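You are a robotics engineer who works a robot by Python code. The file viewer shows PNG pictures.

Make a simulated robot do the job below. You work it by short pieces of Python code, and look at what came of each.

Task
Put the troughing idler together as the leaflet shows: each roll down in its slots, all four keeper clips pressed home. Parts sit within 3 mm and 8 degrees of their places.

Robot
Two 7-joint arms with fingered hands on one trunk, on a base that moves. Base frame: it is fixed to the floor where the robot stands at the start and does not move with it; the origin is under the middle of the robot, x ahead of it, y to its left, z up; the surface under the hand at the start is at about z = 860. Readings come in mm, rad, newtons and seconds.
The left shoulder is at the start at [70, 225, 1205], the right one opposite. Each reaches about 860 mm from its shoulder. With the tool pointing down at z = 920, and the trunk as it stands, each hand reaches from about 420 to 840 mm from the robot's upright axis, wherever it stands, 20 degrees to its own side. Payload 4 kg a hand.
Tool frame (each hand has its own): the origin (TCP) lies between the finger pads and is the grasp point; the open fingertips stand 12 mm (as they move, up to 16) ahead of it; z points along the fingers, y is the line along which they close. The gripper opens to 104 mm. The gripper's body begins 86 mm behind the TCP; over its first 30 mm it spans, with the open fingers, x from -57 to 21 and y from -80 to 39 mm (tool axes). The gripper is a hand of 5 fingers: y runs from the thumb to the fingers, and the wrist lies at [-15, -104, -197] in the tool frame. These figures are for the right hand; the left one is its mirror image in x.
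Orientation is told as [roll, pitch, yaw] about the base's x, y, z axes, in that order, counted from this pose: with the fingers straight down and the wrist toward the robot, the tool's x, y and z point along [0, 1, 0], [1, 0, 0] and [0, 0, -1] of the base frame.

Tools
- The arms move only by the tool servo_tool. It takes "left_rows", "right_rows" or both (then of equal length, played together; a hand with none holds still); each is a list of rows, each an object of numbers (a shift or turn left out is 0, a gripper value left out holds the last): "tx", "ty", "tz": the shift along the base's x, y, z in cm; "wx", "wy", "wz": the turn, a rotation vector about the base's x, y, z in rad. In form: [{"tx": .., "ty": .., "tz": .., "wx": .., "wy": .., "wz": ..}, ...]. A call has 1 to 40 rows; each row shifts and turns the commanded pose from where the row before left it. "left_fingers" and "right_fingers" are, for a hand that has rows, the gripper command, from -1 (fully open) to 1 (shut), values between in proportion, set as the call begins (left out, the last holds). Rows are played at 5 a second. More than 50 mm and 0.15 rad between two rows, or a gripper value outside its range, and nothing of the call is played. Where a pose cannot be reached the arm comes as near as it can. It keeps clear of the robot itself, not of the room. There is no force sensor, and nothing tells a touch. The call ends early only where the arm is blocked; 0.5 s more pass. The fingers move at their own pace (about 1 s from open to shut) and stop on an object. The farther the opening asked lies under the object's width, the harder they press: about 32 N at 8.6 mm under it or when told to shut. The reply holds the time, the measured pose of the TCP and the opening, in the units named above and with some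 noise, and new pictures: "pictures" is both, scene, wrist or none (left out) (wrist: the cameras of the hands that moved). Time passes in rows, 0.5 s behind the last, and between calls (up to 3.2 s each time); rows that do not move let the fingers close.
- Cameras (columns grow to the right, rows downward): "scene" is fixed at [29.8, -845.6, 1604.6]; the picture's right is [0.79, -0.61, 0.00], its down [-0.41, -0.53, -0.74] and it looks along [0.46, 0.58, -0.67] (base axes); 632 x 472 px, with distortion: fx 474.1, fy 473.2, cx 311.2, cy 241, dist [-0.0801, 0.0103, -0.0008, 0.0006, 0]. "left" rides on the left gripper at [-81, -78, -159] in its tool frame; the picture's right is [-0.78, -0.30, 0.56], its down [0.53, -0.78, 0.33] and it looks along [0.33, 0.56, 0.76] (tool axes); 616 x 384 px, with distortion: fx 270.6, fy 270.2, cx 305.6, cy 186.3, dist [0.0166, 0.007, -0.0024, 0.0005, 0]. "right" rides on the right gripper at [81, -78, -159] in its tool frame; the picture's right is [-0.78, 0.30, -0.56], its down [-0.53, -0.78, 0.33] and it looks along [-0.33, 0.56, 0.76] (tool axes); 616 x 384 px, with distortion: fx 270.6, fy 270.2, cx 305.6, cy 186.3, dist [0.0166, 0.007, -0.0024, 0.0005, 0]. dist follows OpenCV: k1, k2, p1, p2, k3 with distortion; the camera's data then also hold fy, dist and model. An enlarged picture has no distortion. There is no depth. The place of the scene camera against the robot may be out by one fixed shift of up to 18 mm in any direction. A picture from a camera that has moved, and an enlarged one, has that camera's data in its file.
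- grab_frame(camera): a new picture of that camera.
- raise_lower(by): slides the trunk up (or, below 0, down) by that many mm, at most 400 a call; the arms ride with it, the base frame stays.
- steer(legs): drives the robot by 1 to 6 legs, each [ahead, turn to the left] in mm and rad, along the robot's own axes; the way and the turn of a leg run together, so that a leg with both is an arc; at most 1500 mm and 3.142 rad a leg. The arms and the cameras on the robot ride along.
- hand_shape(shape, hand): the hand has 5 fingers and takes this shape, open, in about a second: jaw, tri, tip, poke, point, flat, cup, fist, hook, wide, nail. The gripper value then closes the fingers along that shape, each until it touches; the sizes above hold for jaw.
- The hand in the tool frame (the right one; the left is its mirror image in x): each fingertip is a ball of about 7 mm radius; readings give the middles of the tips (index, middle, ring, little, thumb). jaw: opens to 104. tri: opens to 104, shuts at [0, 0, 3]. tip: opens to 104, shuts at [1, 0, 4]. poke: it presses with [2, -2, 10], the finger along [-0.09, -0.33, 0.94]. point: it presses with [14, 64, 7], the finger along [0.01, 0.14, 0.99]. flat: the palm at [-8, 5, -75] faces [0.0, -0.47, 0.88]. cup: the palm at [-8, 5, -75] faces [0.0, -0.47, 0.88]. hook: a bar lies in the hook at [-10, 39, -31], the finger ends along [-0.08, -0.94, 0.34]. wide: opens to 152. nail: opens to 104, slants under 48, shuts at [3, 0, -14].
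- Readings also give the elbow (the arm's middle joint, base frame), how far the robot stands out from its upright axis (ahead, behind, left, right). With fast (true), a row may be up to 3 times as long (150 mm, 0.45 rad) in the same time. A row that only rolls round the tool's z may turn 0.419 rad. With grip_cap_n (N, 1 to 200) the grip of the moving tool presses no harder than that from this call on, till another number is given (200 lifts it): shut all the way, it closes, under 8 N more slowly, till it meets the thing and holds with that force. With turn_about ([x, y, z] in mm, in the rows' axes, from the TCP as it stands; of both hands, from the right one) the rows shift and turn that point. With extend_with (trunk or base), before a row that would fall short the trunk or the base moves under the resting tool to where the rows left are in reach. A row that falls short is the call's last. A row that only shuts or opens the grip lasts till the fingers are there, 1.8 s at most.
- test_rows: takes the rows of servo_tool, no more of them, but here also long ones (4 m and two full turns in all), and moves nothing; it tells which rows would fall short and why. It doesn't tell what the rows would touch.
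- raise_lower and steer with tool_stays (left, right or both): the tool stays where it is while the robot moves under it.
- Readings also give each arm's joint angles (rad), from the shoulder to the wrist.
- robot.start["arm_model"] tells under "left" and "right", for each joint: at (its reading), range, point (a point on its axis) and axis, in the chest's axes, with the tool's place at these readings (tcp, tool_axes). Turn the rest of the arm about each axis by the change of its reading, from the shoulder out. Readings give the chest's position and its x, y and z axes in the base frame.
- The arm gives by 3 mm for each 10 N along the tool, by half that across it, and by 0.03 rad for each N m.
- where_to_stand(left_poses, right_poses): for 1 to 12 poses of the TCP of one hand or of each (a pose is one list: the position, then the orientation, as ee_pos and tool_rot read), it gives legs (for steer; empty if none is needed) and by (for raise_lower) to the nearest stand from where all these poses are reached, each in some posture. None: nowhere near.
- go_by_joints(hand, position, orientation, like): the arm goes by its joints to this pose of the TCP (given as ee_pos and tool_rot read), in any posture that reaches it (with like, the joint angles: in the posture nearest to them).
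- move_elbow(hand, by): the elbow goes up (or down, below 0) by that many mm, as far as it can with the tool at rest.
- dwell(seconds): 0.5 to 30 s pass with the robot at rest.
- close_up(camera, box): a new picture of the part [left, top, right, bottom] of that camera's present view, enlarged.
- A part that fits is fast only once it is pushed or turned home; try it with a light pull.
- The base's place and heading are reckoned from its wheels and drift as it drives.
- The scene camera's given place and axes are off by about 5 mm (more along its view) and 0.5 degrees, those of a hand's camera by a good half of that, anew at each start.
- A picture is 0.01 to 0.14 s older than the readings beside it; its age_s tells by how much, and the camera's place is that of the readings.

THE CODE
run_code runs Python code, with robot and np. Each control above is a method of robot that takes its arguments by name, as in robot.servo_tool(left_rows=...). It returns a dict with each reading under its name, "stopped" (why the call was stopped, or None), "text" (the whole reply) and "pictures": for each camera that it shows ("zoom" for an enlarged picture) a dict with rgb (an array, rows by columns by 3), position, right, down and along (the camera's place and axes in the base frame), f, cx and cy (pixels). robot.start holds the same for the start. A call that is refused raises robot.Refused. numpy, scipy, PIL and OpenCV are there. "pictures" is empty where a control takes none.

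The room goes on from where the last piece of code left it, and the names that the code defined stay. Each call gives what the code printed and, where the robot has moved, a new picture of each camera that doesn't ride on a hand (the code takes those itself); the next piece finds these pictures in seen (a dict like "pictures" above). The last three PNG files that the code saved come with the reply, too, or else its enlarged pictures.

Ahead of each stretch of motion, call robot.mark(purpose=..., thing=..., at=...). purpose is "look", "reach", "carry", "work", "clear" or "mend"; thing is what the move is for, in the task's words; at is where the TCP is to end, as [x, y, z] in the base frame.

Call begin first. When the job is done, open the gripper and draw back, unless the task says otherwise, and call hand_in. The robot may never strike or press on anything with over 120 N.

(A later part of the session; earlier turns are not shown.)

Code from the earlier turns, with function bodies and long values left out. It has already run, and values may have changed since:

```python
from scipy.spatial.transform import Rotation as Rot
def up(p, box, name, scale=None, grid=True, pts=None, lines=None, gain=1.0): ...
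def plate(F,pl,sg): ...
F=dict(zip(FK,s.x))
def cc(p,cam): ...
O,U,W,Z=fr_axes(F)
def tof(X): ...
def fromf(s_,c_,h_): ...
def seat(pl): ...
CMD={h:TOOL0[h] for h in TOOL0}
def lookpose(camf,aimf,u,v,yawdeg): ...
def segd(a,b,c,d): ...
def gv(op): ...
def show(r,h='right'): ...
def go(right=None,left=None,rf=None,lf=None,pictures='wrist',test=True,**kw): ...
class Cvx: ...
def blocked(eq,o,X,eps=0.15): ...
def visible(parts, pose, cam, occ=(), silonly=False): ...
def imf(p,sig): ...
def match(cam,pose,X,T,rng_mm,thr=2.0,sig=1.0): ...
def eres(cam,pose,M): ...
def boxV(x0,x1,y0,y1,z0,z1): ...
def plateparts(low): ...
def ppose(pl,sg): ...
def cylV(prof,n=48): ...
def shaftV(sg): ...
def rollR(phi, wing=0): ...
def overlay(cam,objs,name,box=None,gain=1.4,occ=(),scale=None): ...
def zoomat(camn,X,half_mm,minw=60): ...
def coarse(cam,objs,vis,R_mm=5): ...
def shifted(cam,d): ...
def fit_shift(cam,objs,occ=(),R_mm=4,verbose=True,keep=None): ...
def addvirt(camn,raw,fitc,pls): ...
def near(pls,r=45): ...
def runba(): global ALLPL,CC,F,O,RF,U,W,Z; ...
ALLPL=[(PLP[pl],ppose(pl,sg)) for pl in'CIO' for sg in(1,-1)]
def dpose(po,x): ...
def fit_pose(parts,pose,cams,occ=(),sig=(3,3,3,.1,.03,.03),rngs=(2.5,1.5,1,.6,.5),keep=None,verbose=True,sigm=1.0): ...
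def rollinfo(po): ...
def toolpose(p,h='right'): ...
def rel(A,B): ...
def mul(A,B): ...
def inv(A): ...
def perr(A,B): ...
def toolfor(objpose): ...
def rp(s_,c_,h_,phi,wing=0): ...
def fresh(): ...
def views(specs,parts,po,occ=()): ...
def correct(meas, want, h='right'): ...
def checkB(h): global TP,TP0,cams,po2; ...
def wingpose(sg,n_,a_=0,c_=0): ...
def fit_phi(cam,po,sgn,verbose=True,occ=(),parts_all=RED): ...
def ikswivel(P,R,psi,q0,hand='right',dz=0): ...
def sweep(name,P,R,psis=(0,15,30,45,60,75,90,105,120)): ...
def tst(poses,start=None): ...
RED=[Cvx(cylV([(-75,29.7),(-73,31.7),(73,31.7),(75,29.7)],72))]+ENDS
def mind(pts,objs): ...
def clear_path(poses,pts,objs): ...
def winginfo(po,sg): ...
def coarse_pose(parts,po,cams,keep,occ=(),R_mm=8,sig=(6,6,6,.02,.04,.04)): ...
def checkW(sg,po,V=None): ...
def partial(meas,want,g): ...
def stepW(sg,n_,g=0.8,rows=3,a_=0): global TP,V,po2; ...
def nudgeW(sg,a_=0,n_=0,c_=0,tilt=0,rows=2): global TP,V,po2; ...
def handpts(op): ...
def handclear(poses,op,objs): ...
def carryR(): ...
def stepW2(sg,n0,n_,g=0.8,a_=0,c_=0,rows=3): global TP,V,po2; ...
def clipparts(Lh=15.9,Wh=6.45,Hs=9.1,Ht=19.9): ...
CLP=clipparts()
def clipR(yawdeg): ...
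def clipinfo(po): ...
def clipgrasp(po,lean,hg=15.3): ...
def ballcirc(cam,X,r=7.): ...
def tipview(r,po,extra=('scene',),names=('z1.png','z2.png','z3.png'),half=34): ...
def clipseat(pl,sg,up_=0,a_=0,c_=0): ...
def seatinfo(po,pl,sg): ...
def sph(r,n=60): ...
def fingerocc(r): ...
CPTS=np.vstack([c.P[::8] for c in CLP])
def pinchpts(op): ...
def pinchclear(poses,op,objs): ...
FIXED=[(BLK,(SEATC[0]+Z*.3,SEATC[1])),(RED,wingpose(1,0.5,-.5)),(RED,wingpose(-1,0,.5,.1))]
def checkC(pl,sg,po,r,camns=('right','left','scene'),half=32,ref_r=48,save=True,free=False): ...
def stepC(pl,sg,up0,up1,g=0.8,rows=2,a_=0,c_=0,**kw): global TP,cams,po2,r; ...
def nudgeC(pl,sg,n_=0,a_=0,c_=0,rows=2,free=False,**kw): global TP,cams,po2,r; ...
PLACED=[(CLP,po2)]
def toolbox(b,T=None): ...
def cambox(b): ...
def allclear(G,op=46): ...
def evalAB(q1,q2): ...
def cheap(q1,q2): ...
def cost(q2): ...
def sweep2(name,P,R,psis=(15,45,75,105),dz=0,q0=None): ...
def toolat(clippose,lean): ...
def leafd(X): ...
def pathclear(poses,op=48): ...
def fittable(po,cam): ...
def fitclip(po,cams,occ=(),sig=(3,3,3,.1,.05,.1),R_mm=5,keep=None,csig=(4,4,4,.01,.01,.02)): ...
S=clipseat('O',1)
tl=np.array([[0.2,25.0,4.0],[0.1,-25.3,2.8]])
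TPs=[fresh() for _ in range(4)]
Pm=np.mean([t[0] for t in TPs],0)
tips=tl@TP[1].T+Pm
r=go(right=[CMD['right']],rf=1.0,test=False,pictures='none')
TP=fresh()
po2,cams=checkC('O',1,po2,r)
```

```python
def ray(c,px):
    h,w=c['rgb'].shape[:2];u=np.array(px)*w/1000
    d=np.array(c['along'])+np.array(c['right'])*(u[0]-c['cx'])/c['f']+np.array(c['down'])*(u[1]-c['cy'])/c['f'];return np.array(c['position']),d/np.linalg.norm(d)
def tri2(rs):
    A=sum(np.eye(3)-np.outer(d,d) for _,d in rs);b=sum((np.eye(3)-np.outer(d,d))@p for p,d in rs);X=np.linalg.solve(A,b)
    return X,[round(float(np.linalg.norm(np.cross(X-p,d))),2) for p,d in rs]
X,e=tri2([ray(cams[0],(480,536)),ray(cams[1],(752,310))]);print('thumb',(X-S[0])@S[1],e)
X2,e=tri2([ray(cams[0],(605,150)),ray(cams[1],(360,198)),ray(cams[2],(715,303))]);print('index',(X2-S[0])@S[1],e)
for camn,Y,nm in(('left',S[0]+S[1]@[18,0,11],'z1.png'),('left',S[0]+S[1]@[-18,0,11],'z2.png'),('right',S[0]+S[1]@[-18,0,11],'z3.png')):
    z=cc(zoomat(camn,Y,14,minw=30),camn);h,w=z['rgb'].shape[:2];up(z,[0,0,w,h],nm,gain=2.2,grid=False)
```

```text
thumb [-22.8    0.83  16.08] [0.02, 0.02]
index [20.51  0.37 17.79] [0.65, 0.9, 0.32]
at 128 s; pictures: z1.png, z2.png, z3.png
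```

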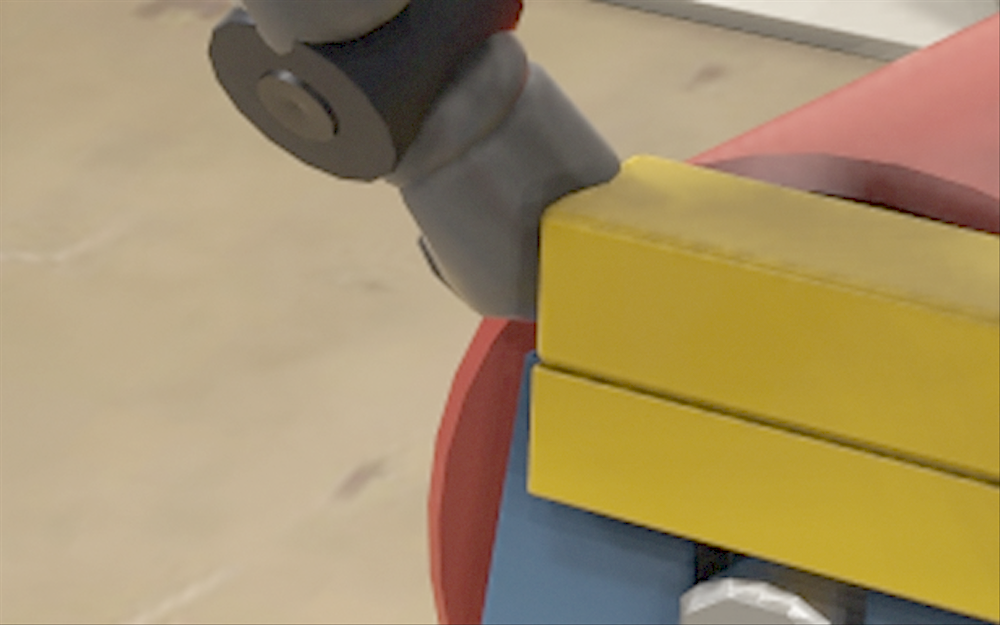

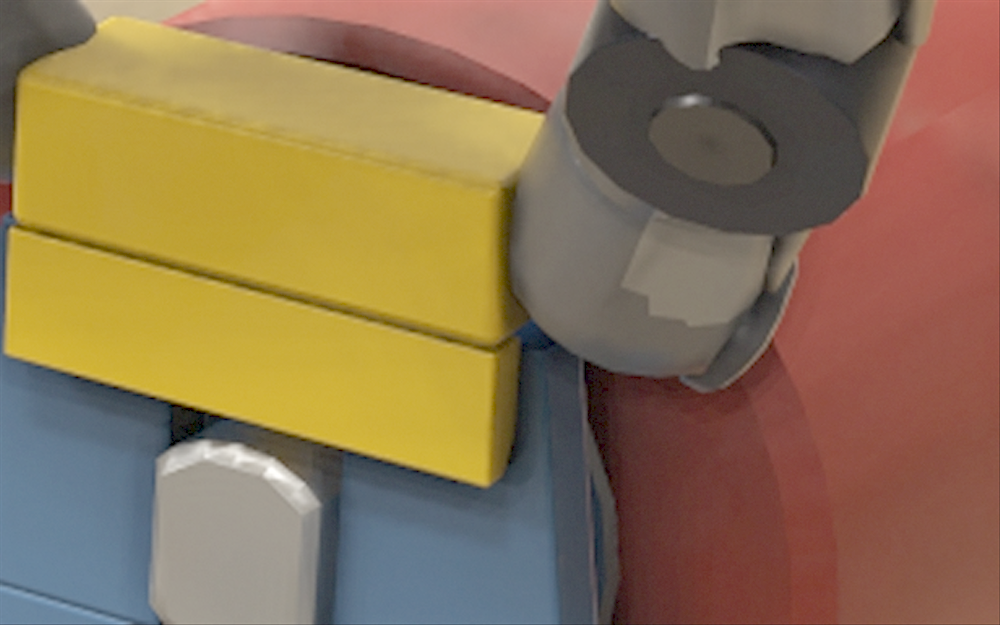

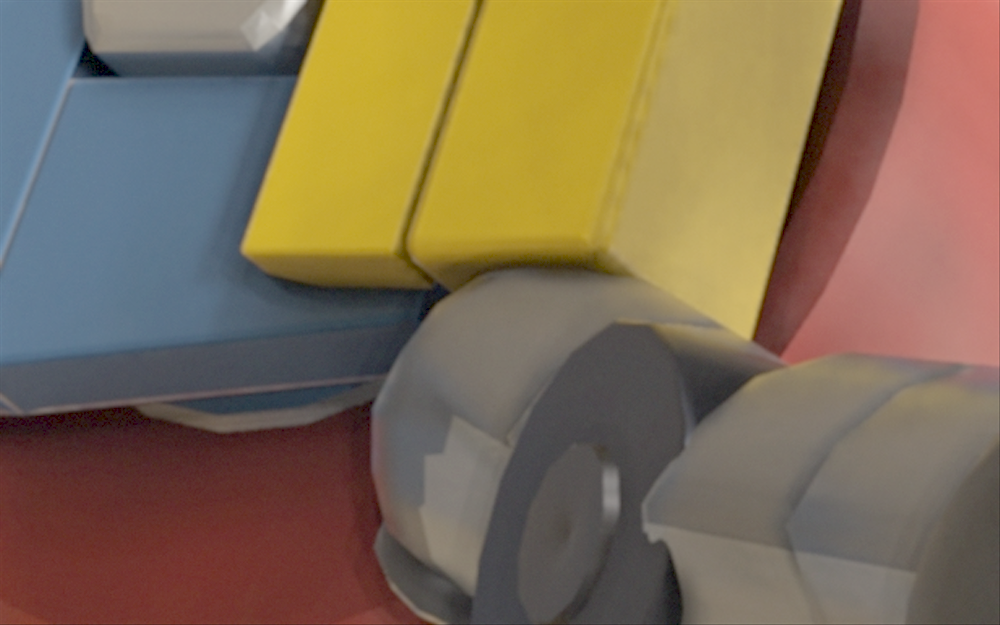

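```python
for nm,M in(('RED',RED),('CLP',CLP)):
    for c in M:
        V=getattr(c,'V',None) if hasattr(c,'V') else getattr(c,'v',None)
        if V is None: print(vars(c).keys());break
        print(nm,np.round(V.min(0),1),np.round(V.max(0),1))
for pl,sg in(('O',1),('O',-1),('C',1),('C',-1)):
    print(pl,sg,[round(mind(CPTS@clipseat(pl,sg,u)[1].T+clipseat(pl,sg,u)[0],ALLPL),2) for u in(0,.5,1,1.5,2,3,5)])
for parts,p in ALLPL: print(tof(p[0]),np.round(p[1].T@np.array([U,W,Z]).T,3))
```

```text
RED [-75.  -31.7 -31.7] [75.  31.7 31.7]
RED [-88.3  -5.5  -7.5] [-79.3   5.5   7.5]
RED [79.3 -5.5 -7.5] [88.3  5.5  7.5]
RED [-79.6  -9.1  -9.1] [-75.8   9.1   9.1]
RED [75.8 -9.1 -9.1] [79.6  9.1  9.1]
RED [-75.8 -18.8 -18.8] [-75.   18.8  18.8]
RED [ 75.  -18.8 -18.8] [75.8 18.8 18.8]
CLP [-15.9  -6.4   9.1] [15.9  6.4 19.9]
CLP [-15.9  -6.4   0. ] [15.9 -3.   9.1]
CLP [-15.9   3.    0. ] [15.9  6.4  9.1]
O 1 [np.float64(-0.0), np.float64(0.5), np.float64(0.6), np.float64(0.6), np.float64(0.6), np.float64(0.6), np.float64(0.6)]
O -1 [np.float64(-0.0), np.float64(0.5), np.float64(0.6), np.float64(0.6), np.float64(0.6), np.float64(0.6), np.float64(0.6)]
C 1 [np.float64(-0.0), np.float64(0.5), np.float64(0.6), np.float64(0.6), np.float64(0.6), np.float64(0.6), np.float64(0.6)]
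C -1 [np.float64(-0.0), np.float64(0.5), np.float64(0.6), np.float64(0.6), np.float64(0.6), np.float64(0.6), np.float64(0.6)]
[83.11 -0.   78.42] [[-1.  0.  0.]
 [-0.  1.  0.]
 [ 0.  0.  1.]]
[-83.11   0.    78.42] [[-1.  0.  0.]
 [-0.  1.  0.]
 [ 0.  0.  1.]]
[109.72  -0.    86.84] [[-0.94 -0.   -0.34]
 [-0.    1.    0.  ]
 [-0.34  0.    0.94]]
[-109.72    0.     86.84] [[-0.94 -0.    0.34]
 [-0.    1.    0.  ]
 [ 0.34 -0.    0.94]]
[266.01   0.   143.68] [[-0.94 -0.   -0.34]
 [-0.    1.    0.  ]
 [-0.34  0.    0.94]]
[-266.01    0.    143.68] [[-0.94 -0.    0.34]
 [-0.    1.    0.  ]
 [ 0.34 -0.    0.94]]
at 128 s; pictures: none, as the robot has not moved
```

```python
for parts,p in FIXED:
    if parts is RED:
        sg=int(np.sign(tof(p[0])[0]));print(sg,end='');winginfo(p,sg)
Pp,a,w,n=plate(F,'O',1)
zz=[]
for camn,nm in(('left','z1.png'),('right','z2.png')):
    z=cc(zoomat(camn,Pp+n*10+a*3,14,minw=30),camn);h,w_=z['rgb'].shape[:2];up(z,[0,0,w_,h],nm,gain=2.2,grid=False);zz.append(z)
z=cc(zoomat('scene',plate(F,'O',-1)[0]+plate(F,'O',-1)[3]*18,24,minw=30),'scene');h,w_=z['rgb'].shape[:2];up(z,[0,0,w_,h],'z3.png',gain=1.8,grid=False)
```

```text
1  wing: axial -0.50 cross -0.00 up 0.75 | yaw -0.00 tilt -0.49 phi 90.0 | +end c 0.00 n 0.04 ; -end c -0.00 n 1.46
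-1  wing: axial 0.50 cross 0.10 up -0.00 | yaw -0.00 tilt -0.01 phi 90.0 | +end c 0.10 n -0.02 ; -end c 0.10 n 0.02
at 128 s; pictures: z1.png, z2.png, z3.png
```

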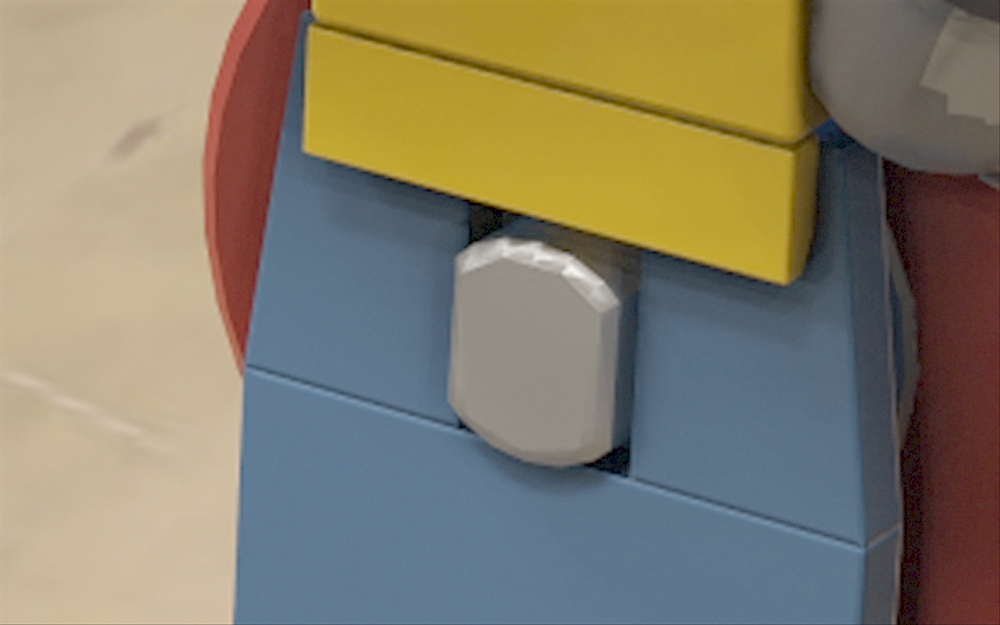

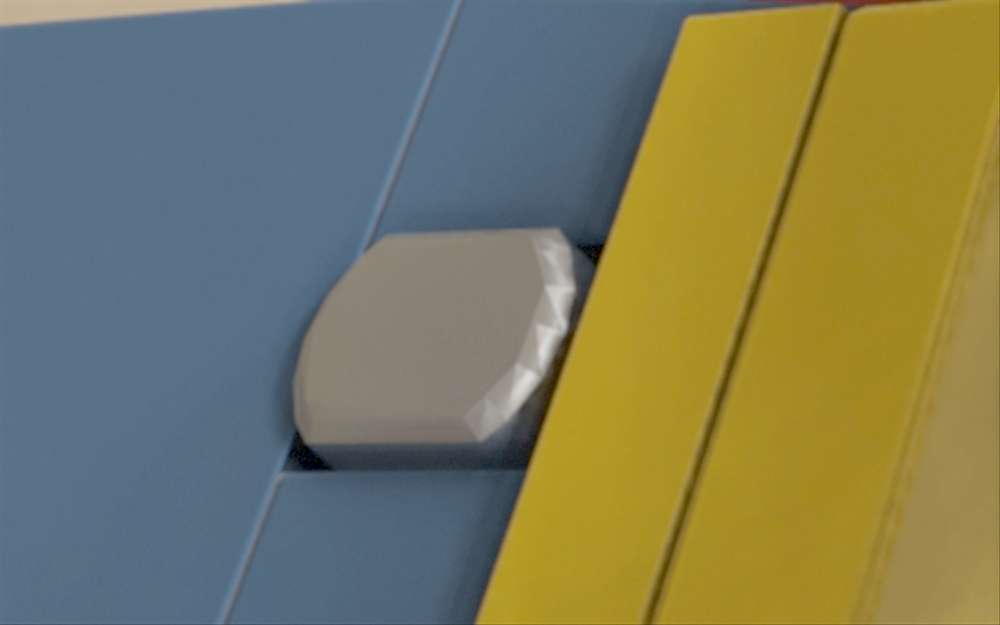

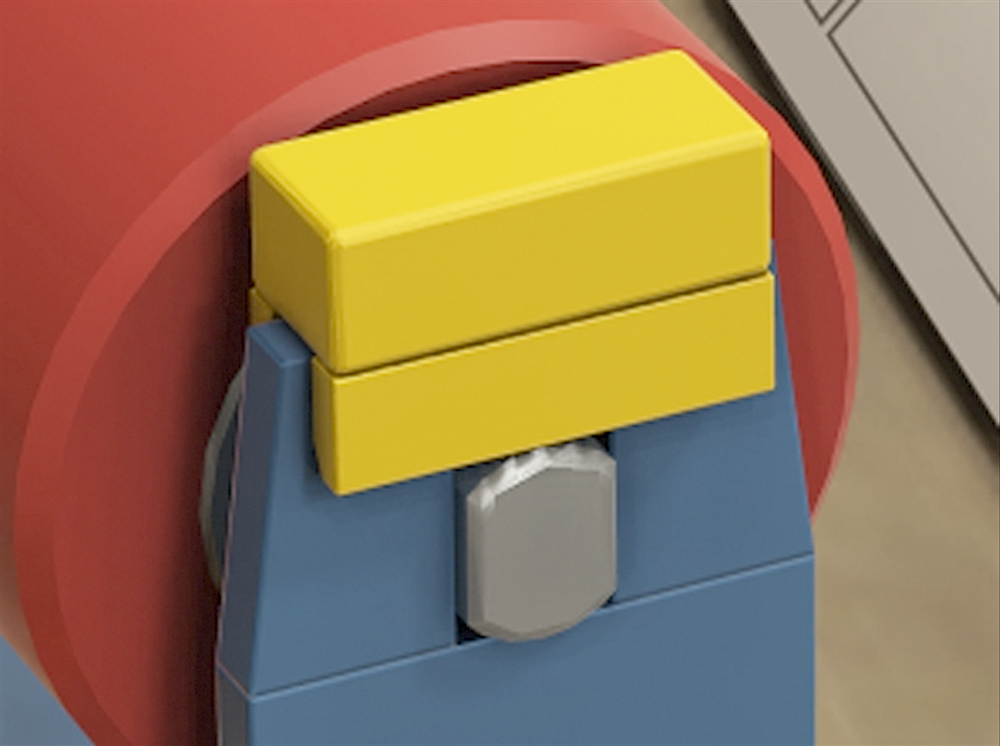

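```python
nudgeC('O',1,n_=-4.0,a_=-0.8,c_=0.6,rows=2,grip_cap_n=16)
```

```text
t 128.8 stopped None | pos [256.87  -1.24 180.  ] cmd [257.75   1.28 169.41] open 27.0 q [1.677, 0.323, -1.667, 1.501, 0.974, -1.581, 1.532] elbow [ -45.93 -143.89  385.  ] chest z 1211.6
(array([-0.59, -1.96, 10.03]), array([ 0.13, -0.1 , -0.05])) [0.2, 20.3, 4.4] [-1.3, -22.2, 2.9]
  tips vs seat [[ 19.83   2.42  17.37]
 [-22.7    1.3   16.95]]
right  shift px [2.14 3.94] n 490 med mm 0.141
left  shift px [ 3.14 -9.78] n 510 med mm 0.076
scene  shift px [2.07 2.33] n 71 med mm 0.061
  coarse [-0.01  0.07 -0.19] [ 0.01 -0.02 -0.07] res [-0.03  0.14 -0.03  0.04  0.1  -0.08]
  scores [np.float64(0.78), np.float64(0.78), np.float64(0.78), np.float64(0.78)]
  clip vs seat: along -0.88 across(left+) -0.16 up 1.26 | lean(right+) -2.5 pitch -1.0 yaw 1.2
at 129 s; pictures: scene, z1.png, z2.png, z3.png
```

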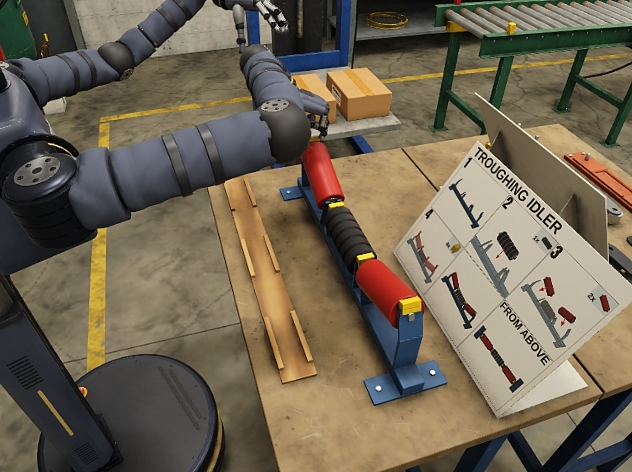

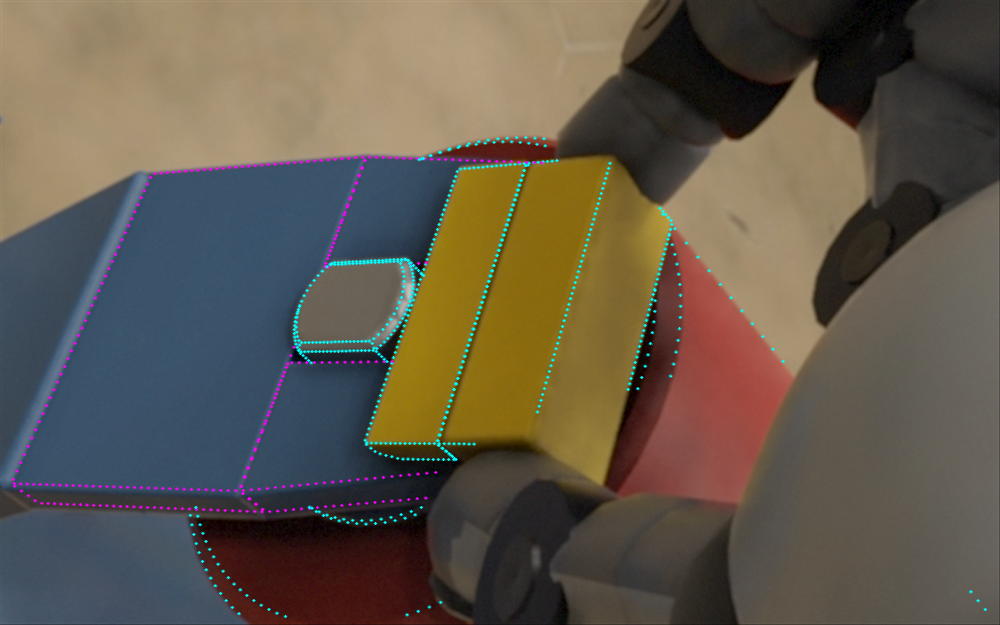

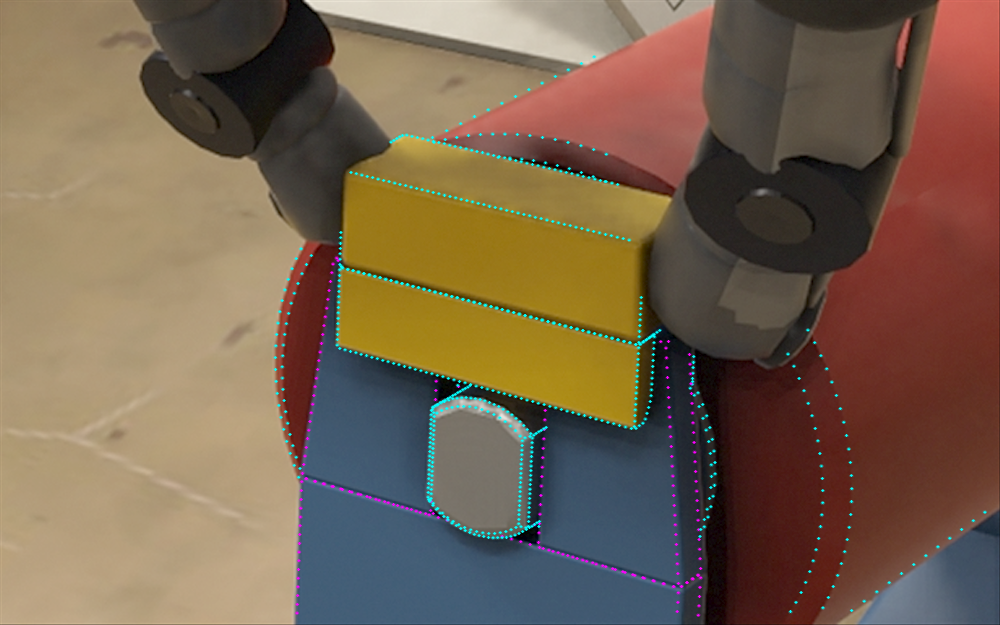

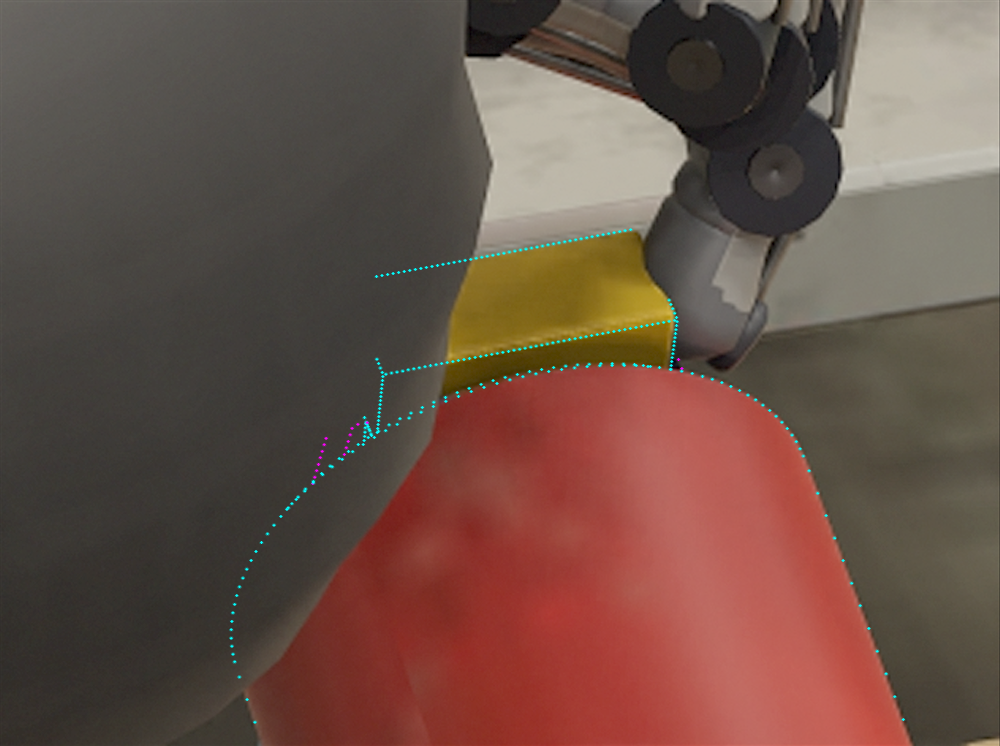

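```python
print([ (np.round(tof(p[0]),2)) for _,p in PLACED])
for i,(pl,sg) in enumerate((('O',-1),('C',-1),('C',1))):
    Sx=clipseat(pl,sg)
    z=cc(zoomat('scene',Sx[0]+Sx[1][:,2]*4,26,minw=30),'scene')
    z=fit_shift(z,ALLPL+FIXED,occ=[(CLP,Sx)],keep=lambda X:np.linalg.norm(X-Sx[0],axis=1)<48,R_mm=1)
    p=fit_pose(CLP,Sx,[z],occ=ALLPL+FIXED,sig=(2,.3,2,.02,.03,.02),rngs=(1.5,1,.6,.5),verbose=False);seatinfo(p,pl,sg)
    h,w_=z['rgb'].shape[:2]
    if i: up(z,[0,0,w_,h],f'z{i}.png',gain=1.9,grid=False)
z=cc(zoomat('left',clipseat('C',1)[0]+U*10,35,minw=30),'left');h,w_=z['rgb'].shape[:2];up(z,[0,0,w_,h],'z3.png',gain=1.9,grid=False)
import os;print(sorted(os.listdir('.'),key=os.path.getmtime)[-40:])
```

```text
[array([-259.89,    0.15,  159.06]), array([-83.11,   0.  ,  95.06]), array([83.11, -0.  , 94.96])]
  shift px [-1.23 -0.38] n 586 med mm 0.069
  clip vs seat: along -0.72 across(left+) 0.03 up 1.41 | lean(right+) 4.8 pitch -0.1 yaw -0.5
  shift px [-1.95 -0.64] n 473 med mm 0.048
  clip vs seat: along 0.45 across(left+) 0.01 up -0.16 | lean(right+) 0.6 pitch -0.9 yaw -0.5
  shift px [-1.55 -0.36] n 574 med mm 0.08
  clip vs seat: along 0.14 across(left+) 0.04 up 0.11 | lean(right+) 1.4 pitch -0.2 yaw -0.3
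['now.json', 'printed.txt', 'leaf.png', 'l0.png', 'r0.png', 't.png', 't1.png', '.new', '.shown', '.mark', 'z1.png', 'z2.png', 'pics', '.link', 'z3.png']
at 129 s; pictures: z1.png, z2.png, z3.png
```

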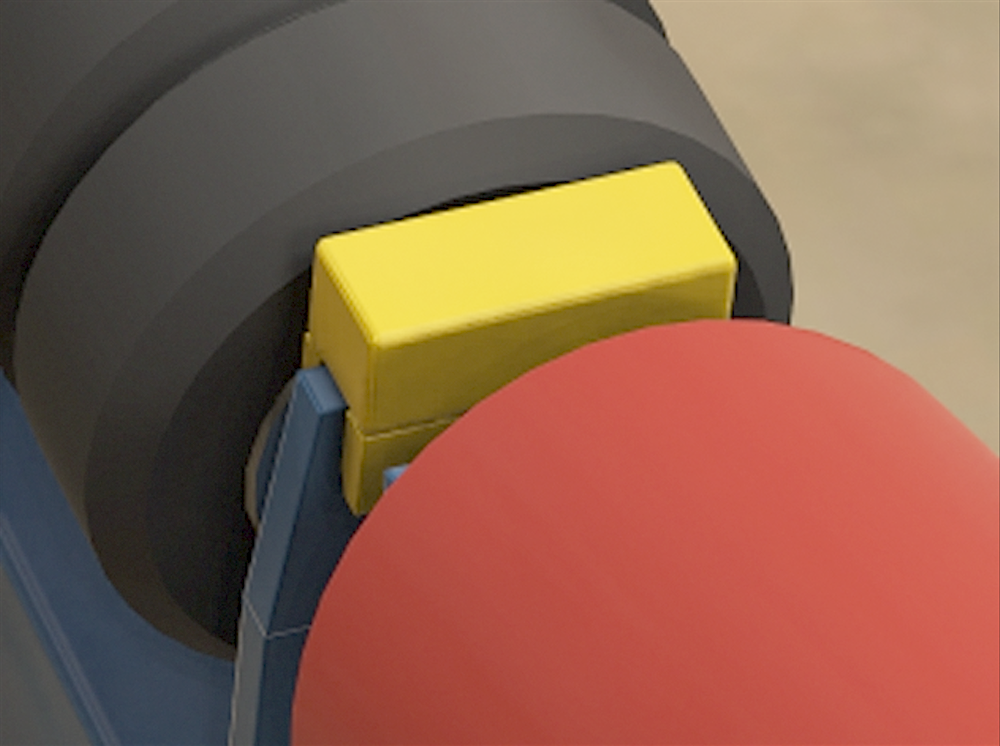

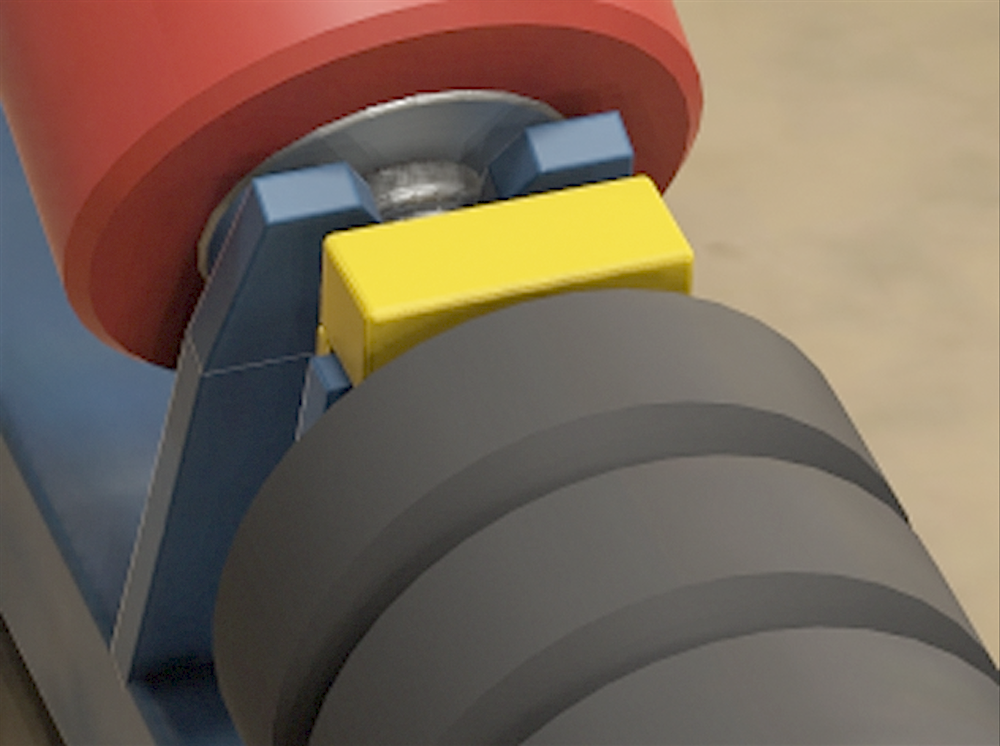

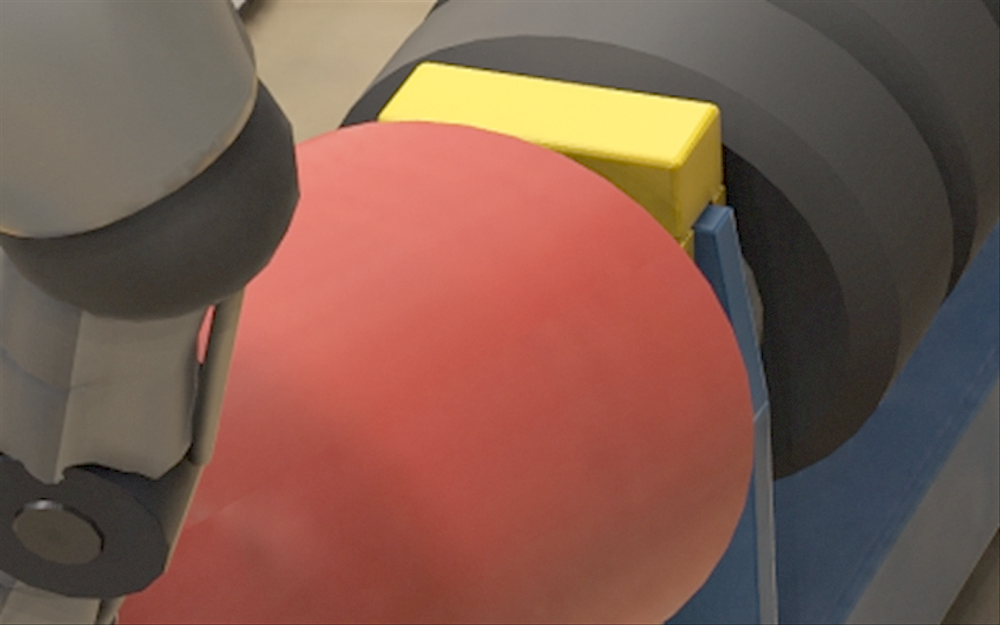

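```python
Sx=clipseat('O',-1)
z=cc(zoomat('scene',Sx[0]+Sx[1][:,2]*4,26,minw=30),'scene')
z=fit_shift(z,ALLPL+FIXED,occ=[(CLP,Sx)],keep=lambda X:np.linalg.norm(X-Sx[0],axis=1)<48,R_mm=1)
overlay(z,[(CLP,Sx)]+ALLPL,'z1.png',gain=1.5,occ=FIXED)
LW=[p for parts,p in FIXED if parts is RED and tof(p[0])[0]>0][0]
Pi,a,w,n=plate(F,'I',1)
z=cc(zoomat('scene',Pi+n*20+a*4,30,minw=30),'scene')
z=fit_shift(z,[ALLPL[2],ALLPL[0],(CLP,clipseat('C',1))],occ=FIXED,keep=lambda X:np.linalg.norm(X-Pi,axis=1)<60,R_mm=1)
Pn,an,nn=seat(1);Rn=Rot.align_vectors([an*np.sign(LW[1][:,0]@an)],[LW[1][:,0]])[0].as_matrix()@LW[1]
LW0=(Pn-0.5*an,Rn)
overlay(z,[(RED,LW),ALLPL[2]],'z2.png',gain=1.7,occ=[f for f in FIXED if f[0] is not RED]+PLACED)
overlay(z,[(RED,LW0),ALLPL[2]],'z3.png',gain=1.7,occ=[f for f in FIXED if f[0] is not RED]+PLACED)
```

```text
shift px [-1.23 -0.38] n 586 med mm 0.071
  shift px [-0.92  0.3 ] n 428 med mm 0.121
at 129 s; pictures: z1.png, z2.png, z3.png
```

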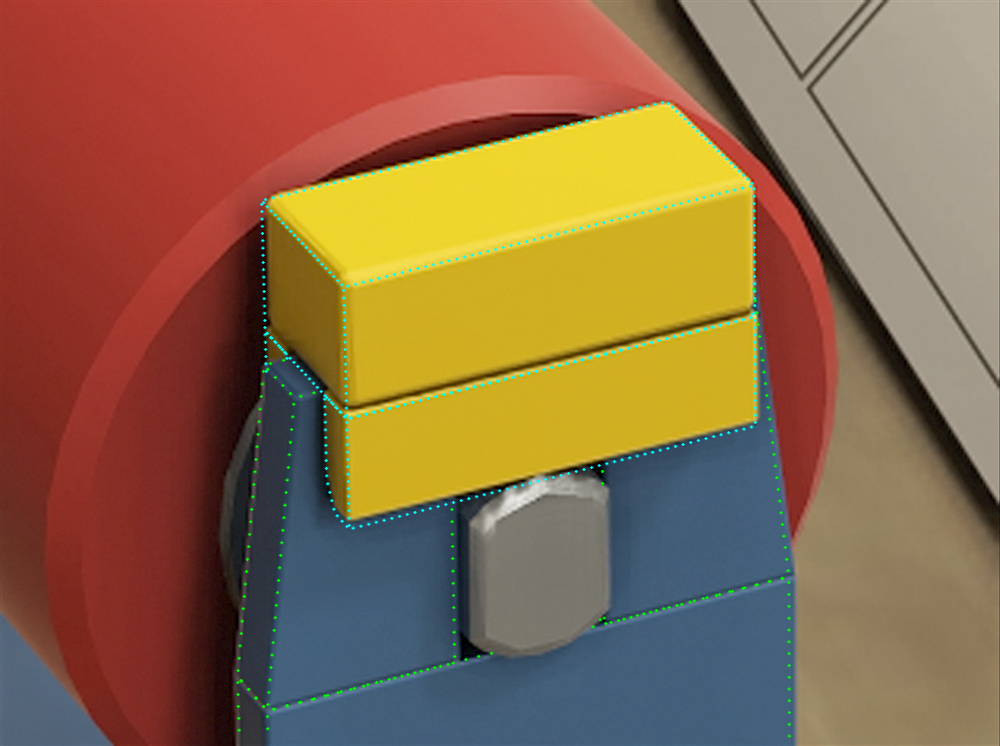

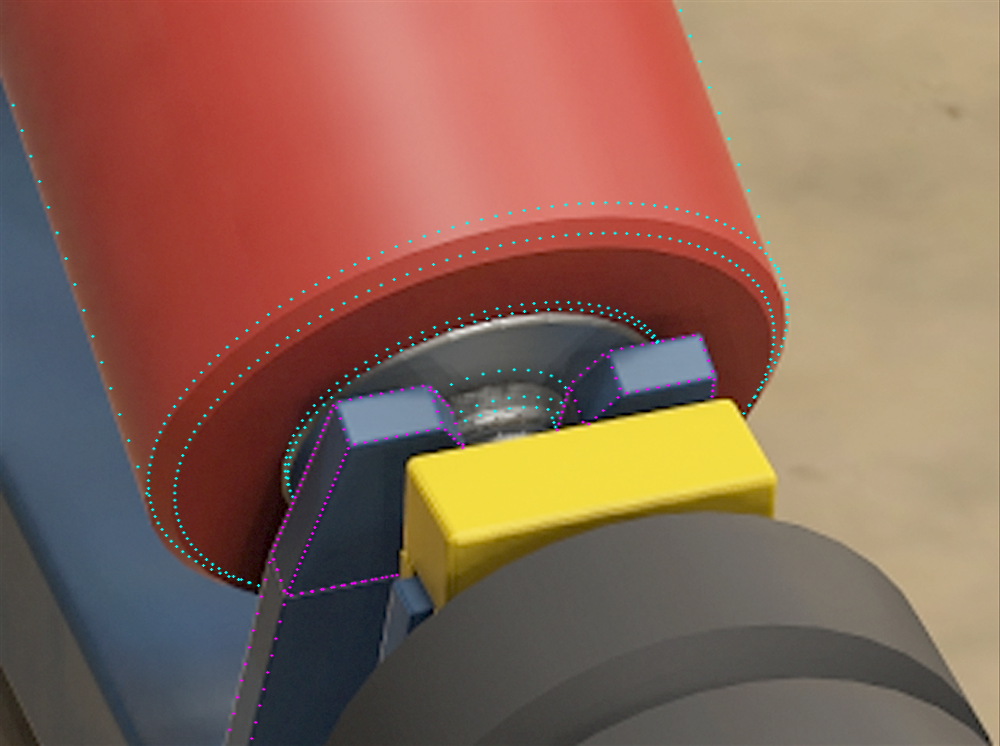

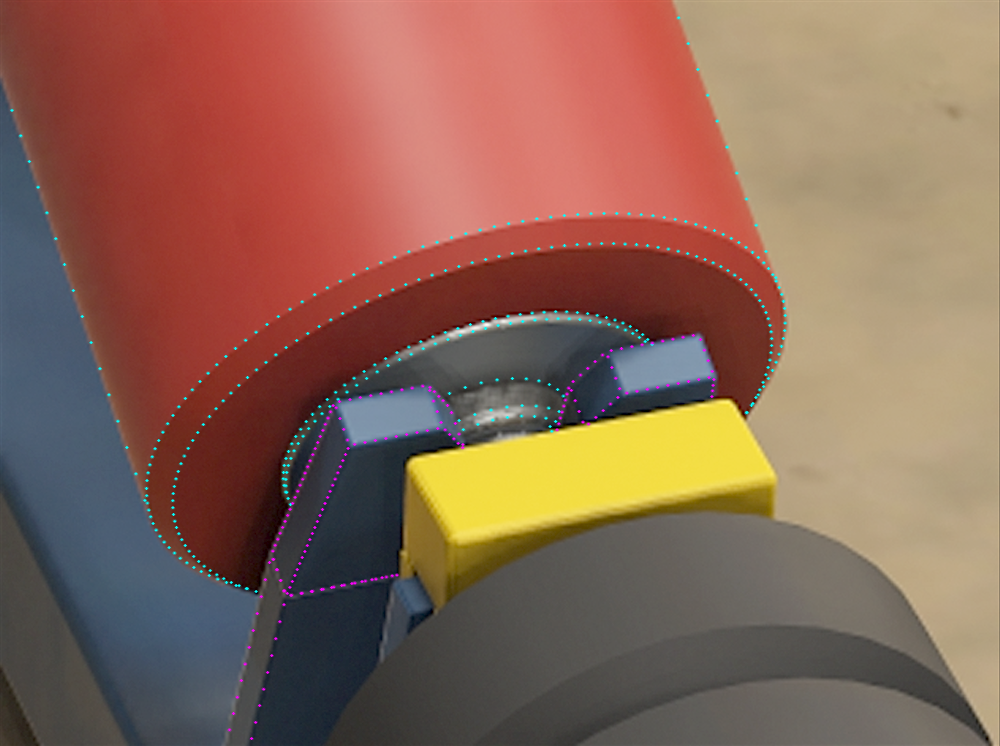

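```python
i=[k for k,(parts,p) in enumerate(FIXED) if parts is RED and tof(p[0])[0]>0][0];FIXED[i]=(RED,LW0)
nudgeC('O',1,n_=11.5,a_=0.6,c_=0,rows=2)
```

```text
t 129.6 stopped None | pos [255.05   1.59 181.3 ] cmd [254.39   1.28 180.43] open 26.2 q [1.681, 0.337, -1.662, 1.52, 0.97, -1.585, 1.532] elbow [ -50.64 -143.61  384.  ] chest z 1209.6
(array([ 1.39, -0.02,  1.16]), array([-0.02,  0.07,  0.02])) [0.2, 19.0, 4.2] [0.4, -22.0, 3.1]
  tips vs seat [[ 20.48   1.97  20.  ]
 [-20.51   2.15  18.5 ]]
right  shift px [-0.02  2.9 ] n 459 med mm 0.13
left  shift px [-3.45 -5.35] n 505 med mm 0.077
scene  shift px [1.64 0.4 ] n 61 med mm 0.039
  coarse [ 1.75 -0.36  0.9 ] [ 0.04 -0.04 -0.15] res [-0.06  0.23  0.01  0.1   0.2  -0.17]
  scores [np.float64(0.77), np.float64(0.68), np.float64(0.77), np.float64(0.61)]
  clip vs seat: along 1.04 across(left+) -0.19 up 2.27 | lean(right+) -1.2 pitch -1.5 yaw -0.0
at 130 s; pictures: scene, z1.png, z2.png, z3.png
```

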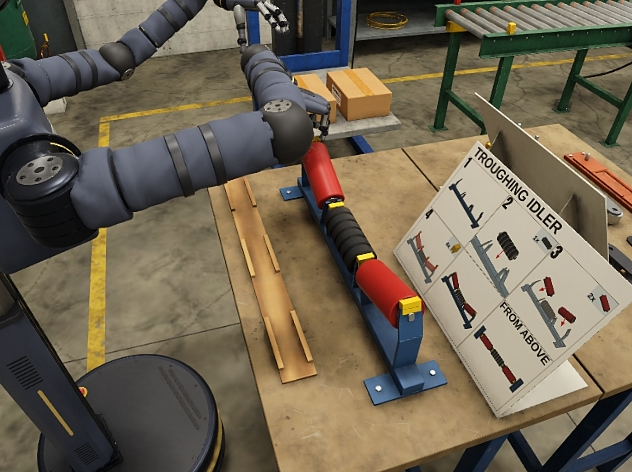

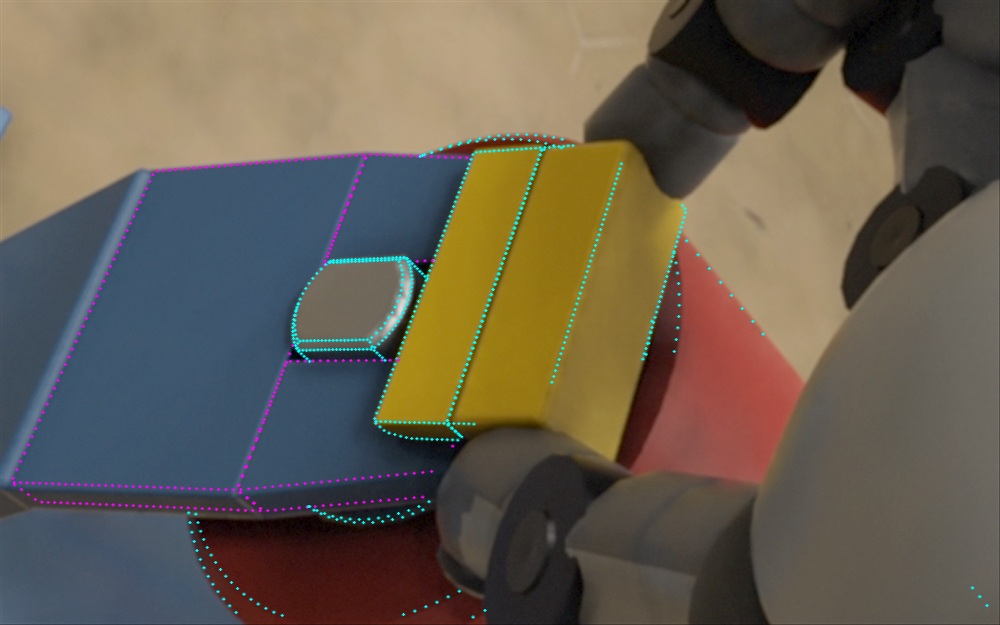

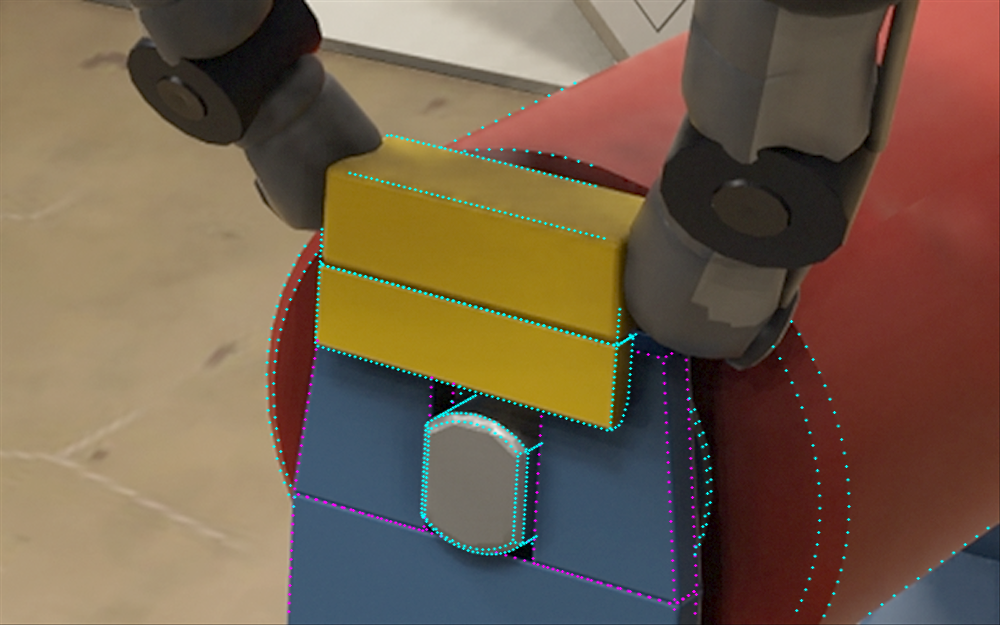

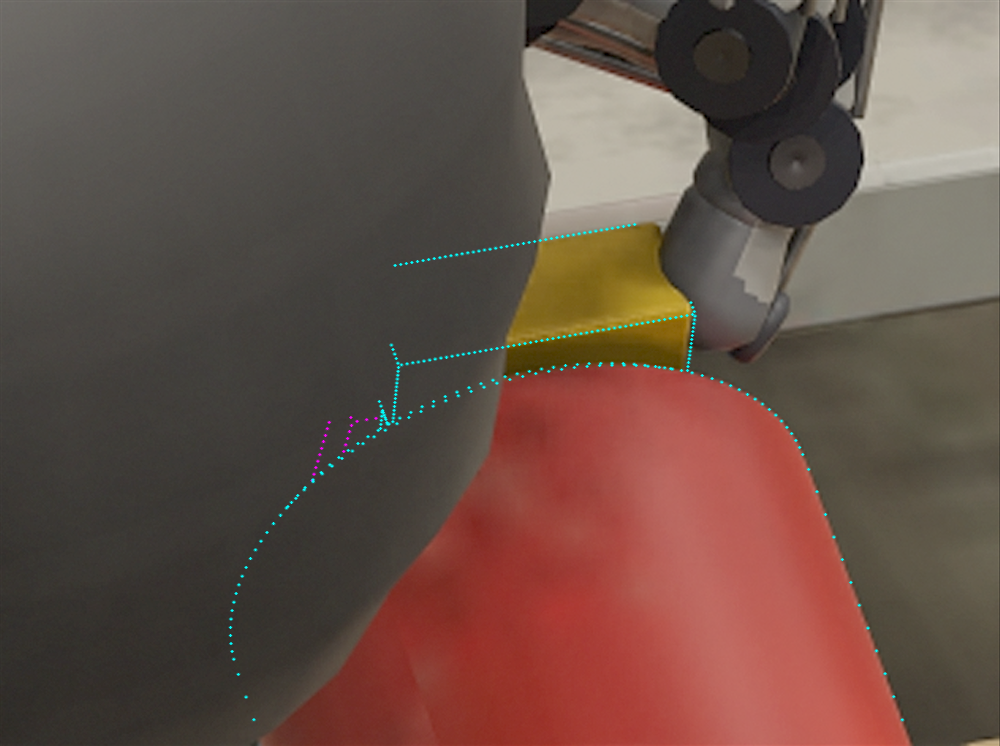

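```python
fs=sorted(os.listdir('pics'),key=lambda f:os.path.getmtime('pics/'+f));print(len(fs),fs[:5],fs[-30:])
z=cc(zoomat('scene',fromf(-215,150,130),60,minw=30),'scene')
z=robot.close_up(camera='scene',box=[400,215,490,282])['pictures']['zoom'];h,w_=z['rgb'].shape[:2];up(cc(z,'scene'),[0,0,w_,h],'z1.png',gain=1.3,grid=False)
```

```text
902 ['011_zoom.png', '220_scene.json', '106_zoom.png', '001_scene.png', '408_zoom.png'] ['146_zoom.png', '005_zoom.json', '264_zoom.json', '015_zoom.png', '124_zoom.png', '473_zoom.png', '178_zoom.png', '485_zoom.json', '320_zoom.json', '001_scene.json', '523_zoom.json', '603_left.png', '374_left.png', '277_left.json', '046_right.json', '443_scene.json', '305_right.png', '377_zoom.json', '000_right.json', '435_scene.png', '501_right.json', '482_right.png', '529_left.json', '125_zoom.json', '313_right.png', '432_zoom.png', '494_scene.json', '045_right.png', '031_zoom.png', '542_zoom.png']
at 130 s; pictures: z1.png
```

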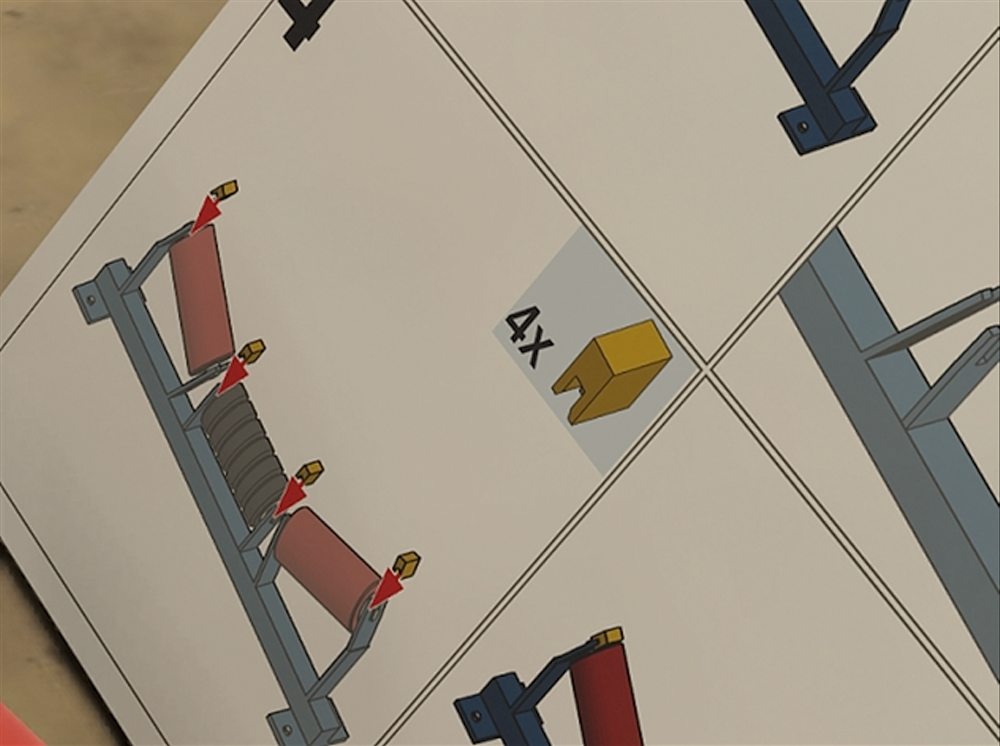

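```python
z=robot.close_up(camera='scene',box=[446,240,466,255])['pictures']['zoom'];h,w_=z['rgb'].shape[:2];up(cc(z,'scene'),[0,0,w_,h],'z1.png',gain=1.5,grid=False)
from PIL import Image
zf=sorted(f for f in os.listdir('pics') if f.endswith('zoom.png'));print(len(zf),zf[-1])
def sheet(names,nm,cols=8,tw=200):
    th=int(tw*.7);rows=(len(names)+cols-1)//cols;im=Image.new('RGB',(cols*tw,rows*th))
    from PIL import ImageDraw
    for k,f in enumerate(names):
        t=Image.open('pics/'+f).convert('RGB').resize((tw,th));t=Image.fromarray(np.clip(np.array(t)*1.5,0,255).astype('uint8'));ImageDraw.Draw(t).text((2,2),f[:3],fill=(0,255,255));im.paste(t,((k%cols)*tw,(k//cols)*th))
    im.save(nm)
sheet(zf[-170:-106],'z2.png');sheet(zf[-106:-42],'z3.png')
```

```text
244 610_zoom.png
at 130 s; pictures: z1.png, z2.png, z3.png
```

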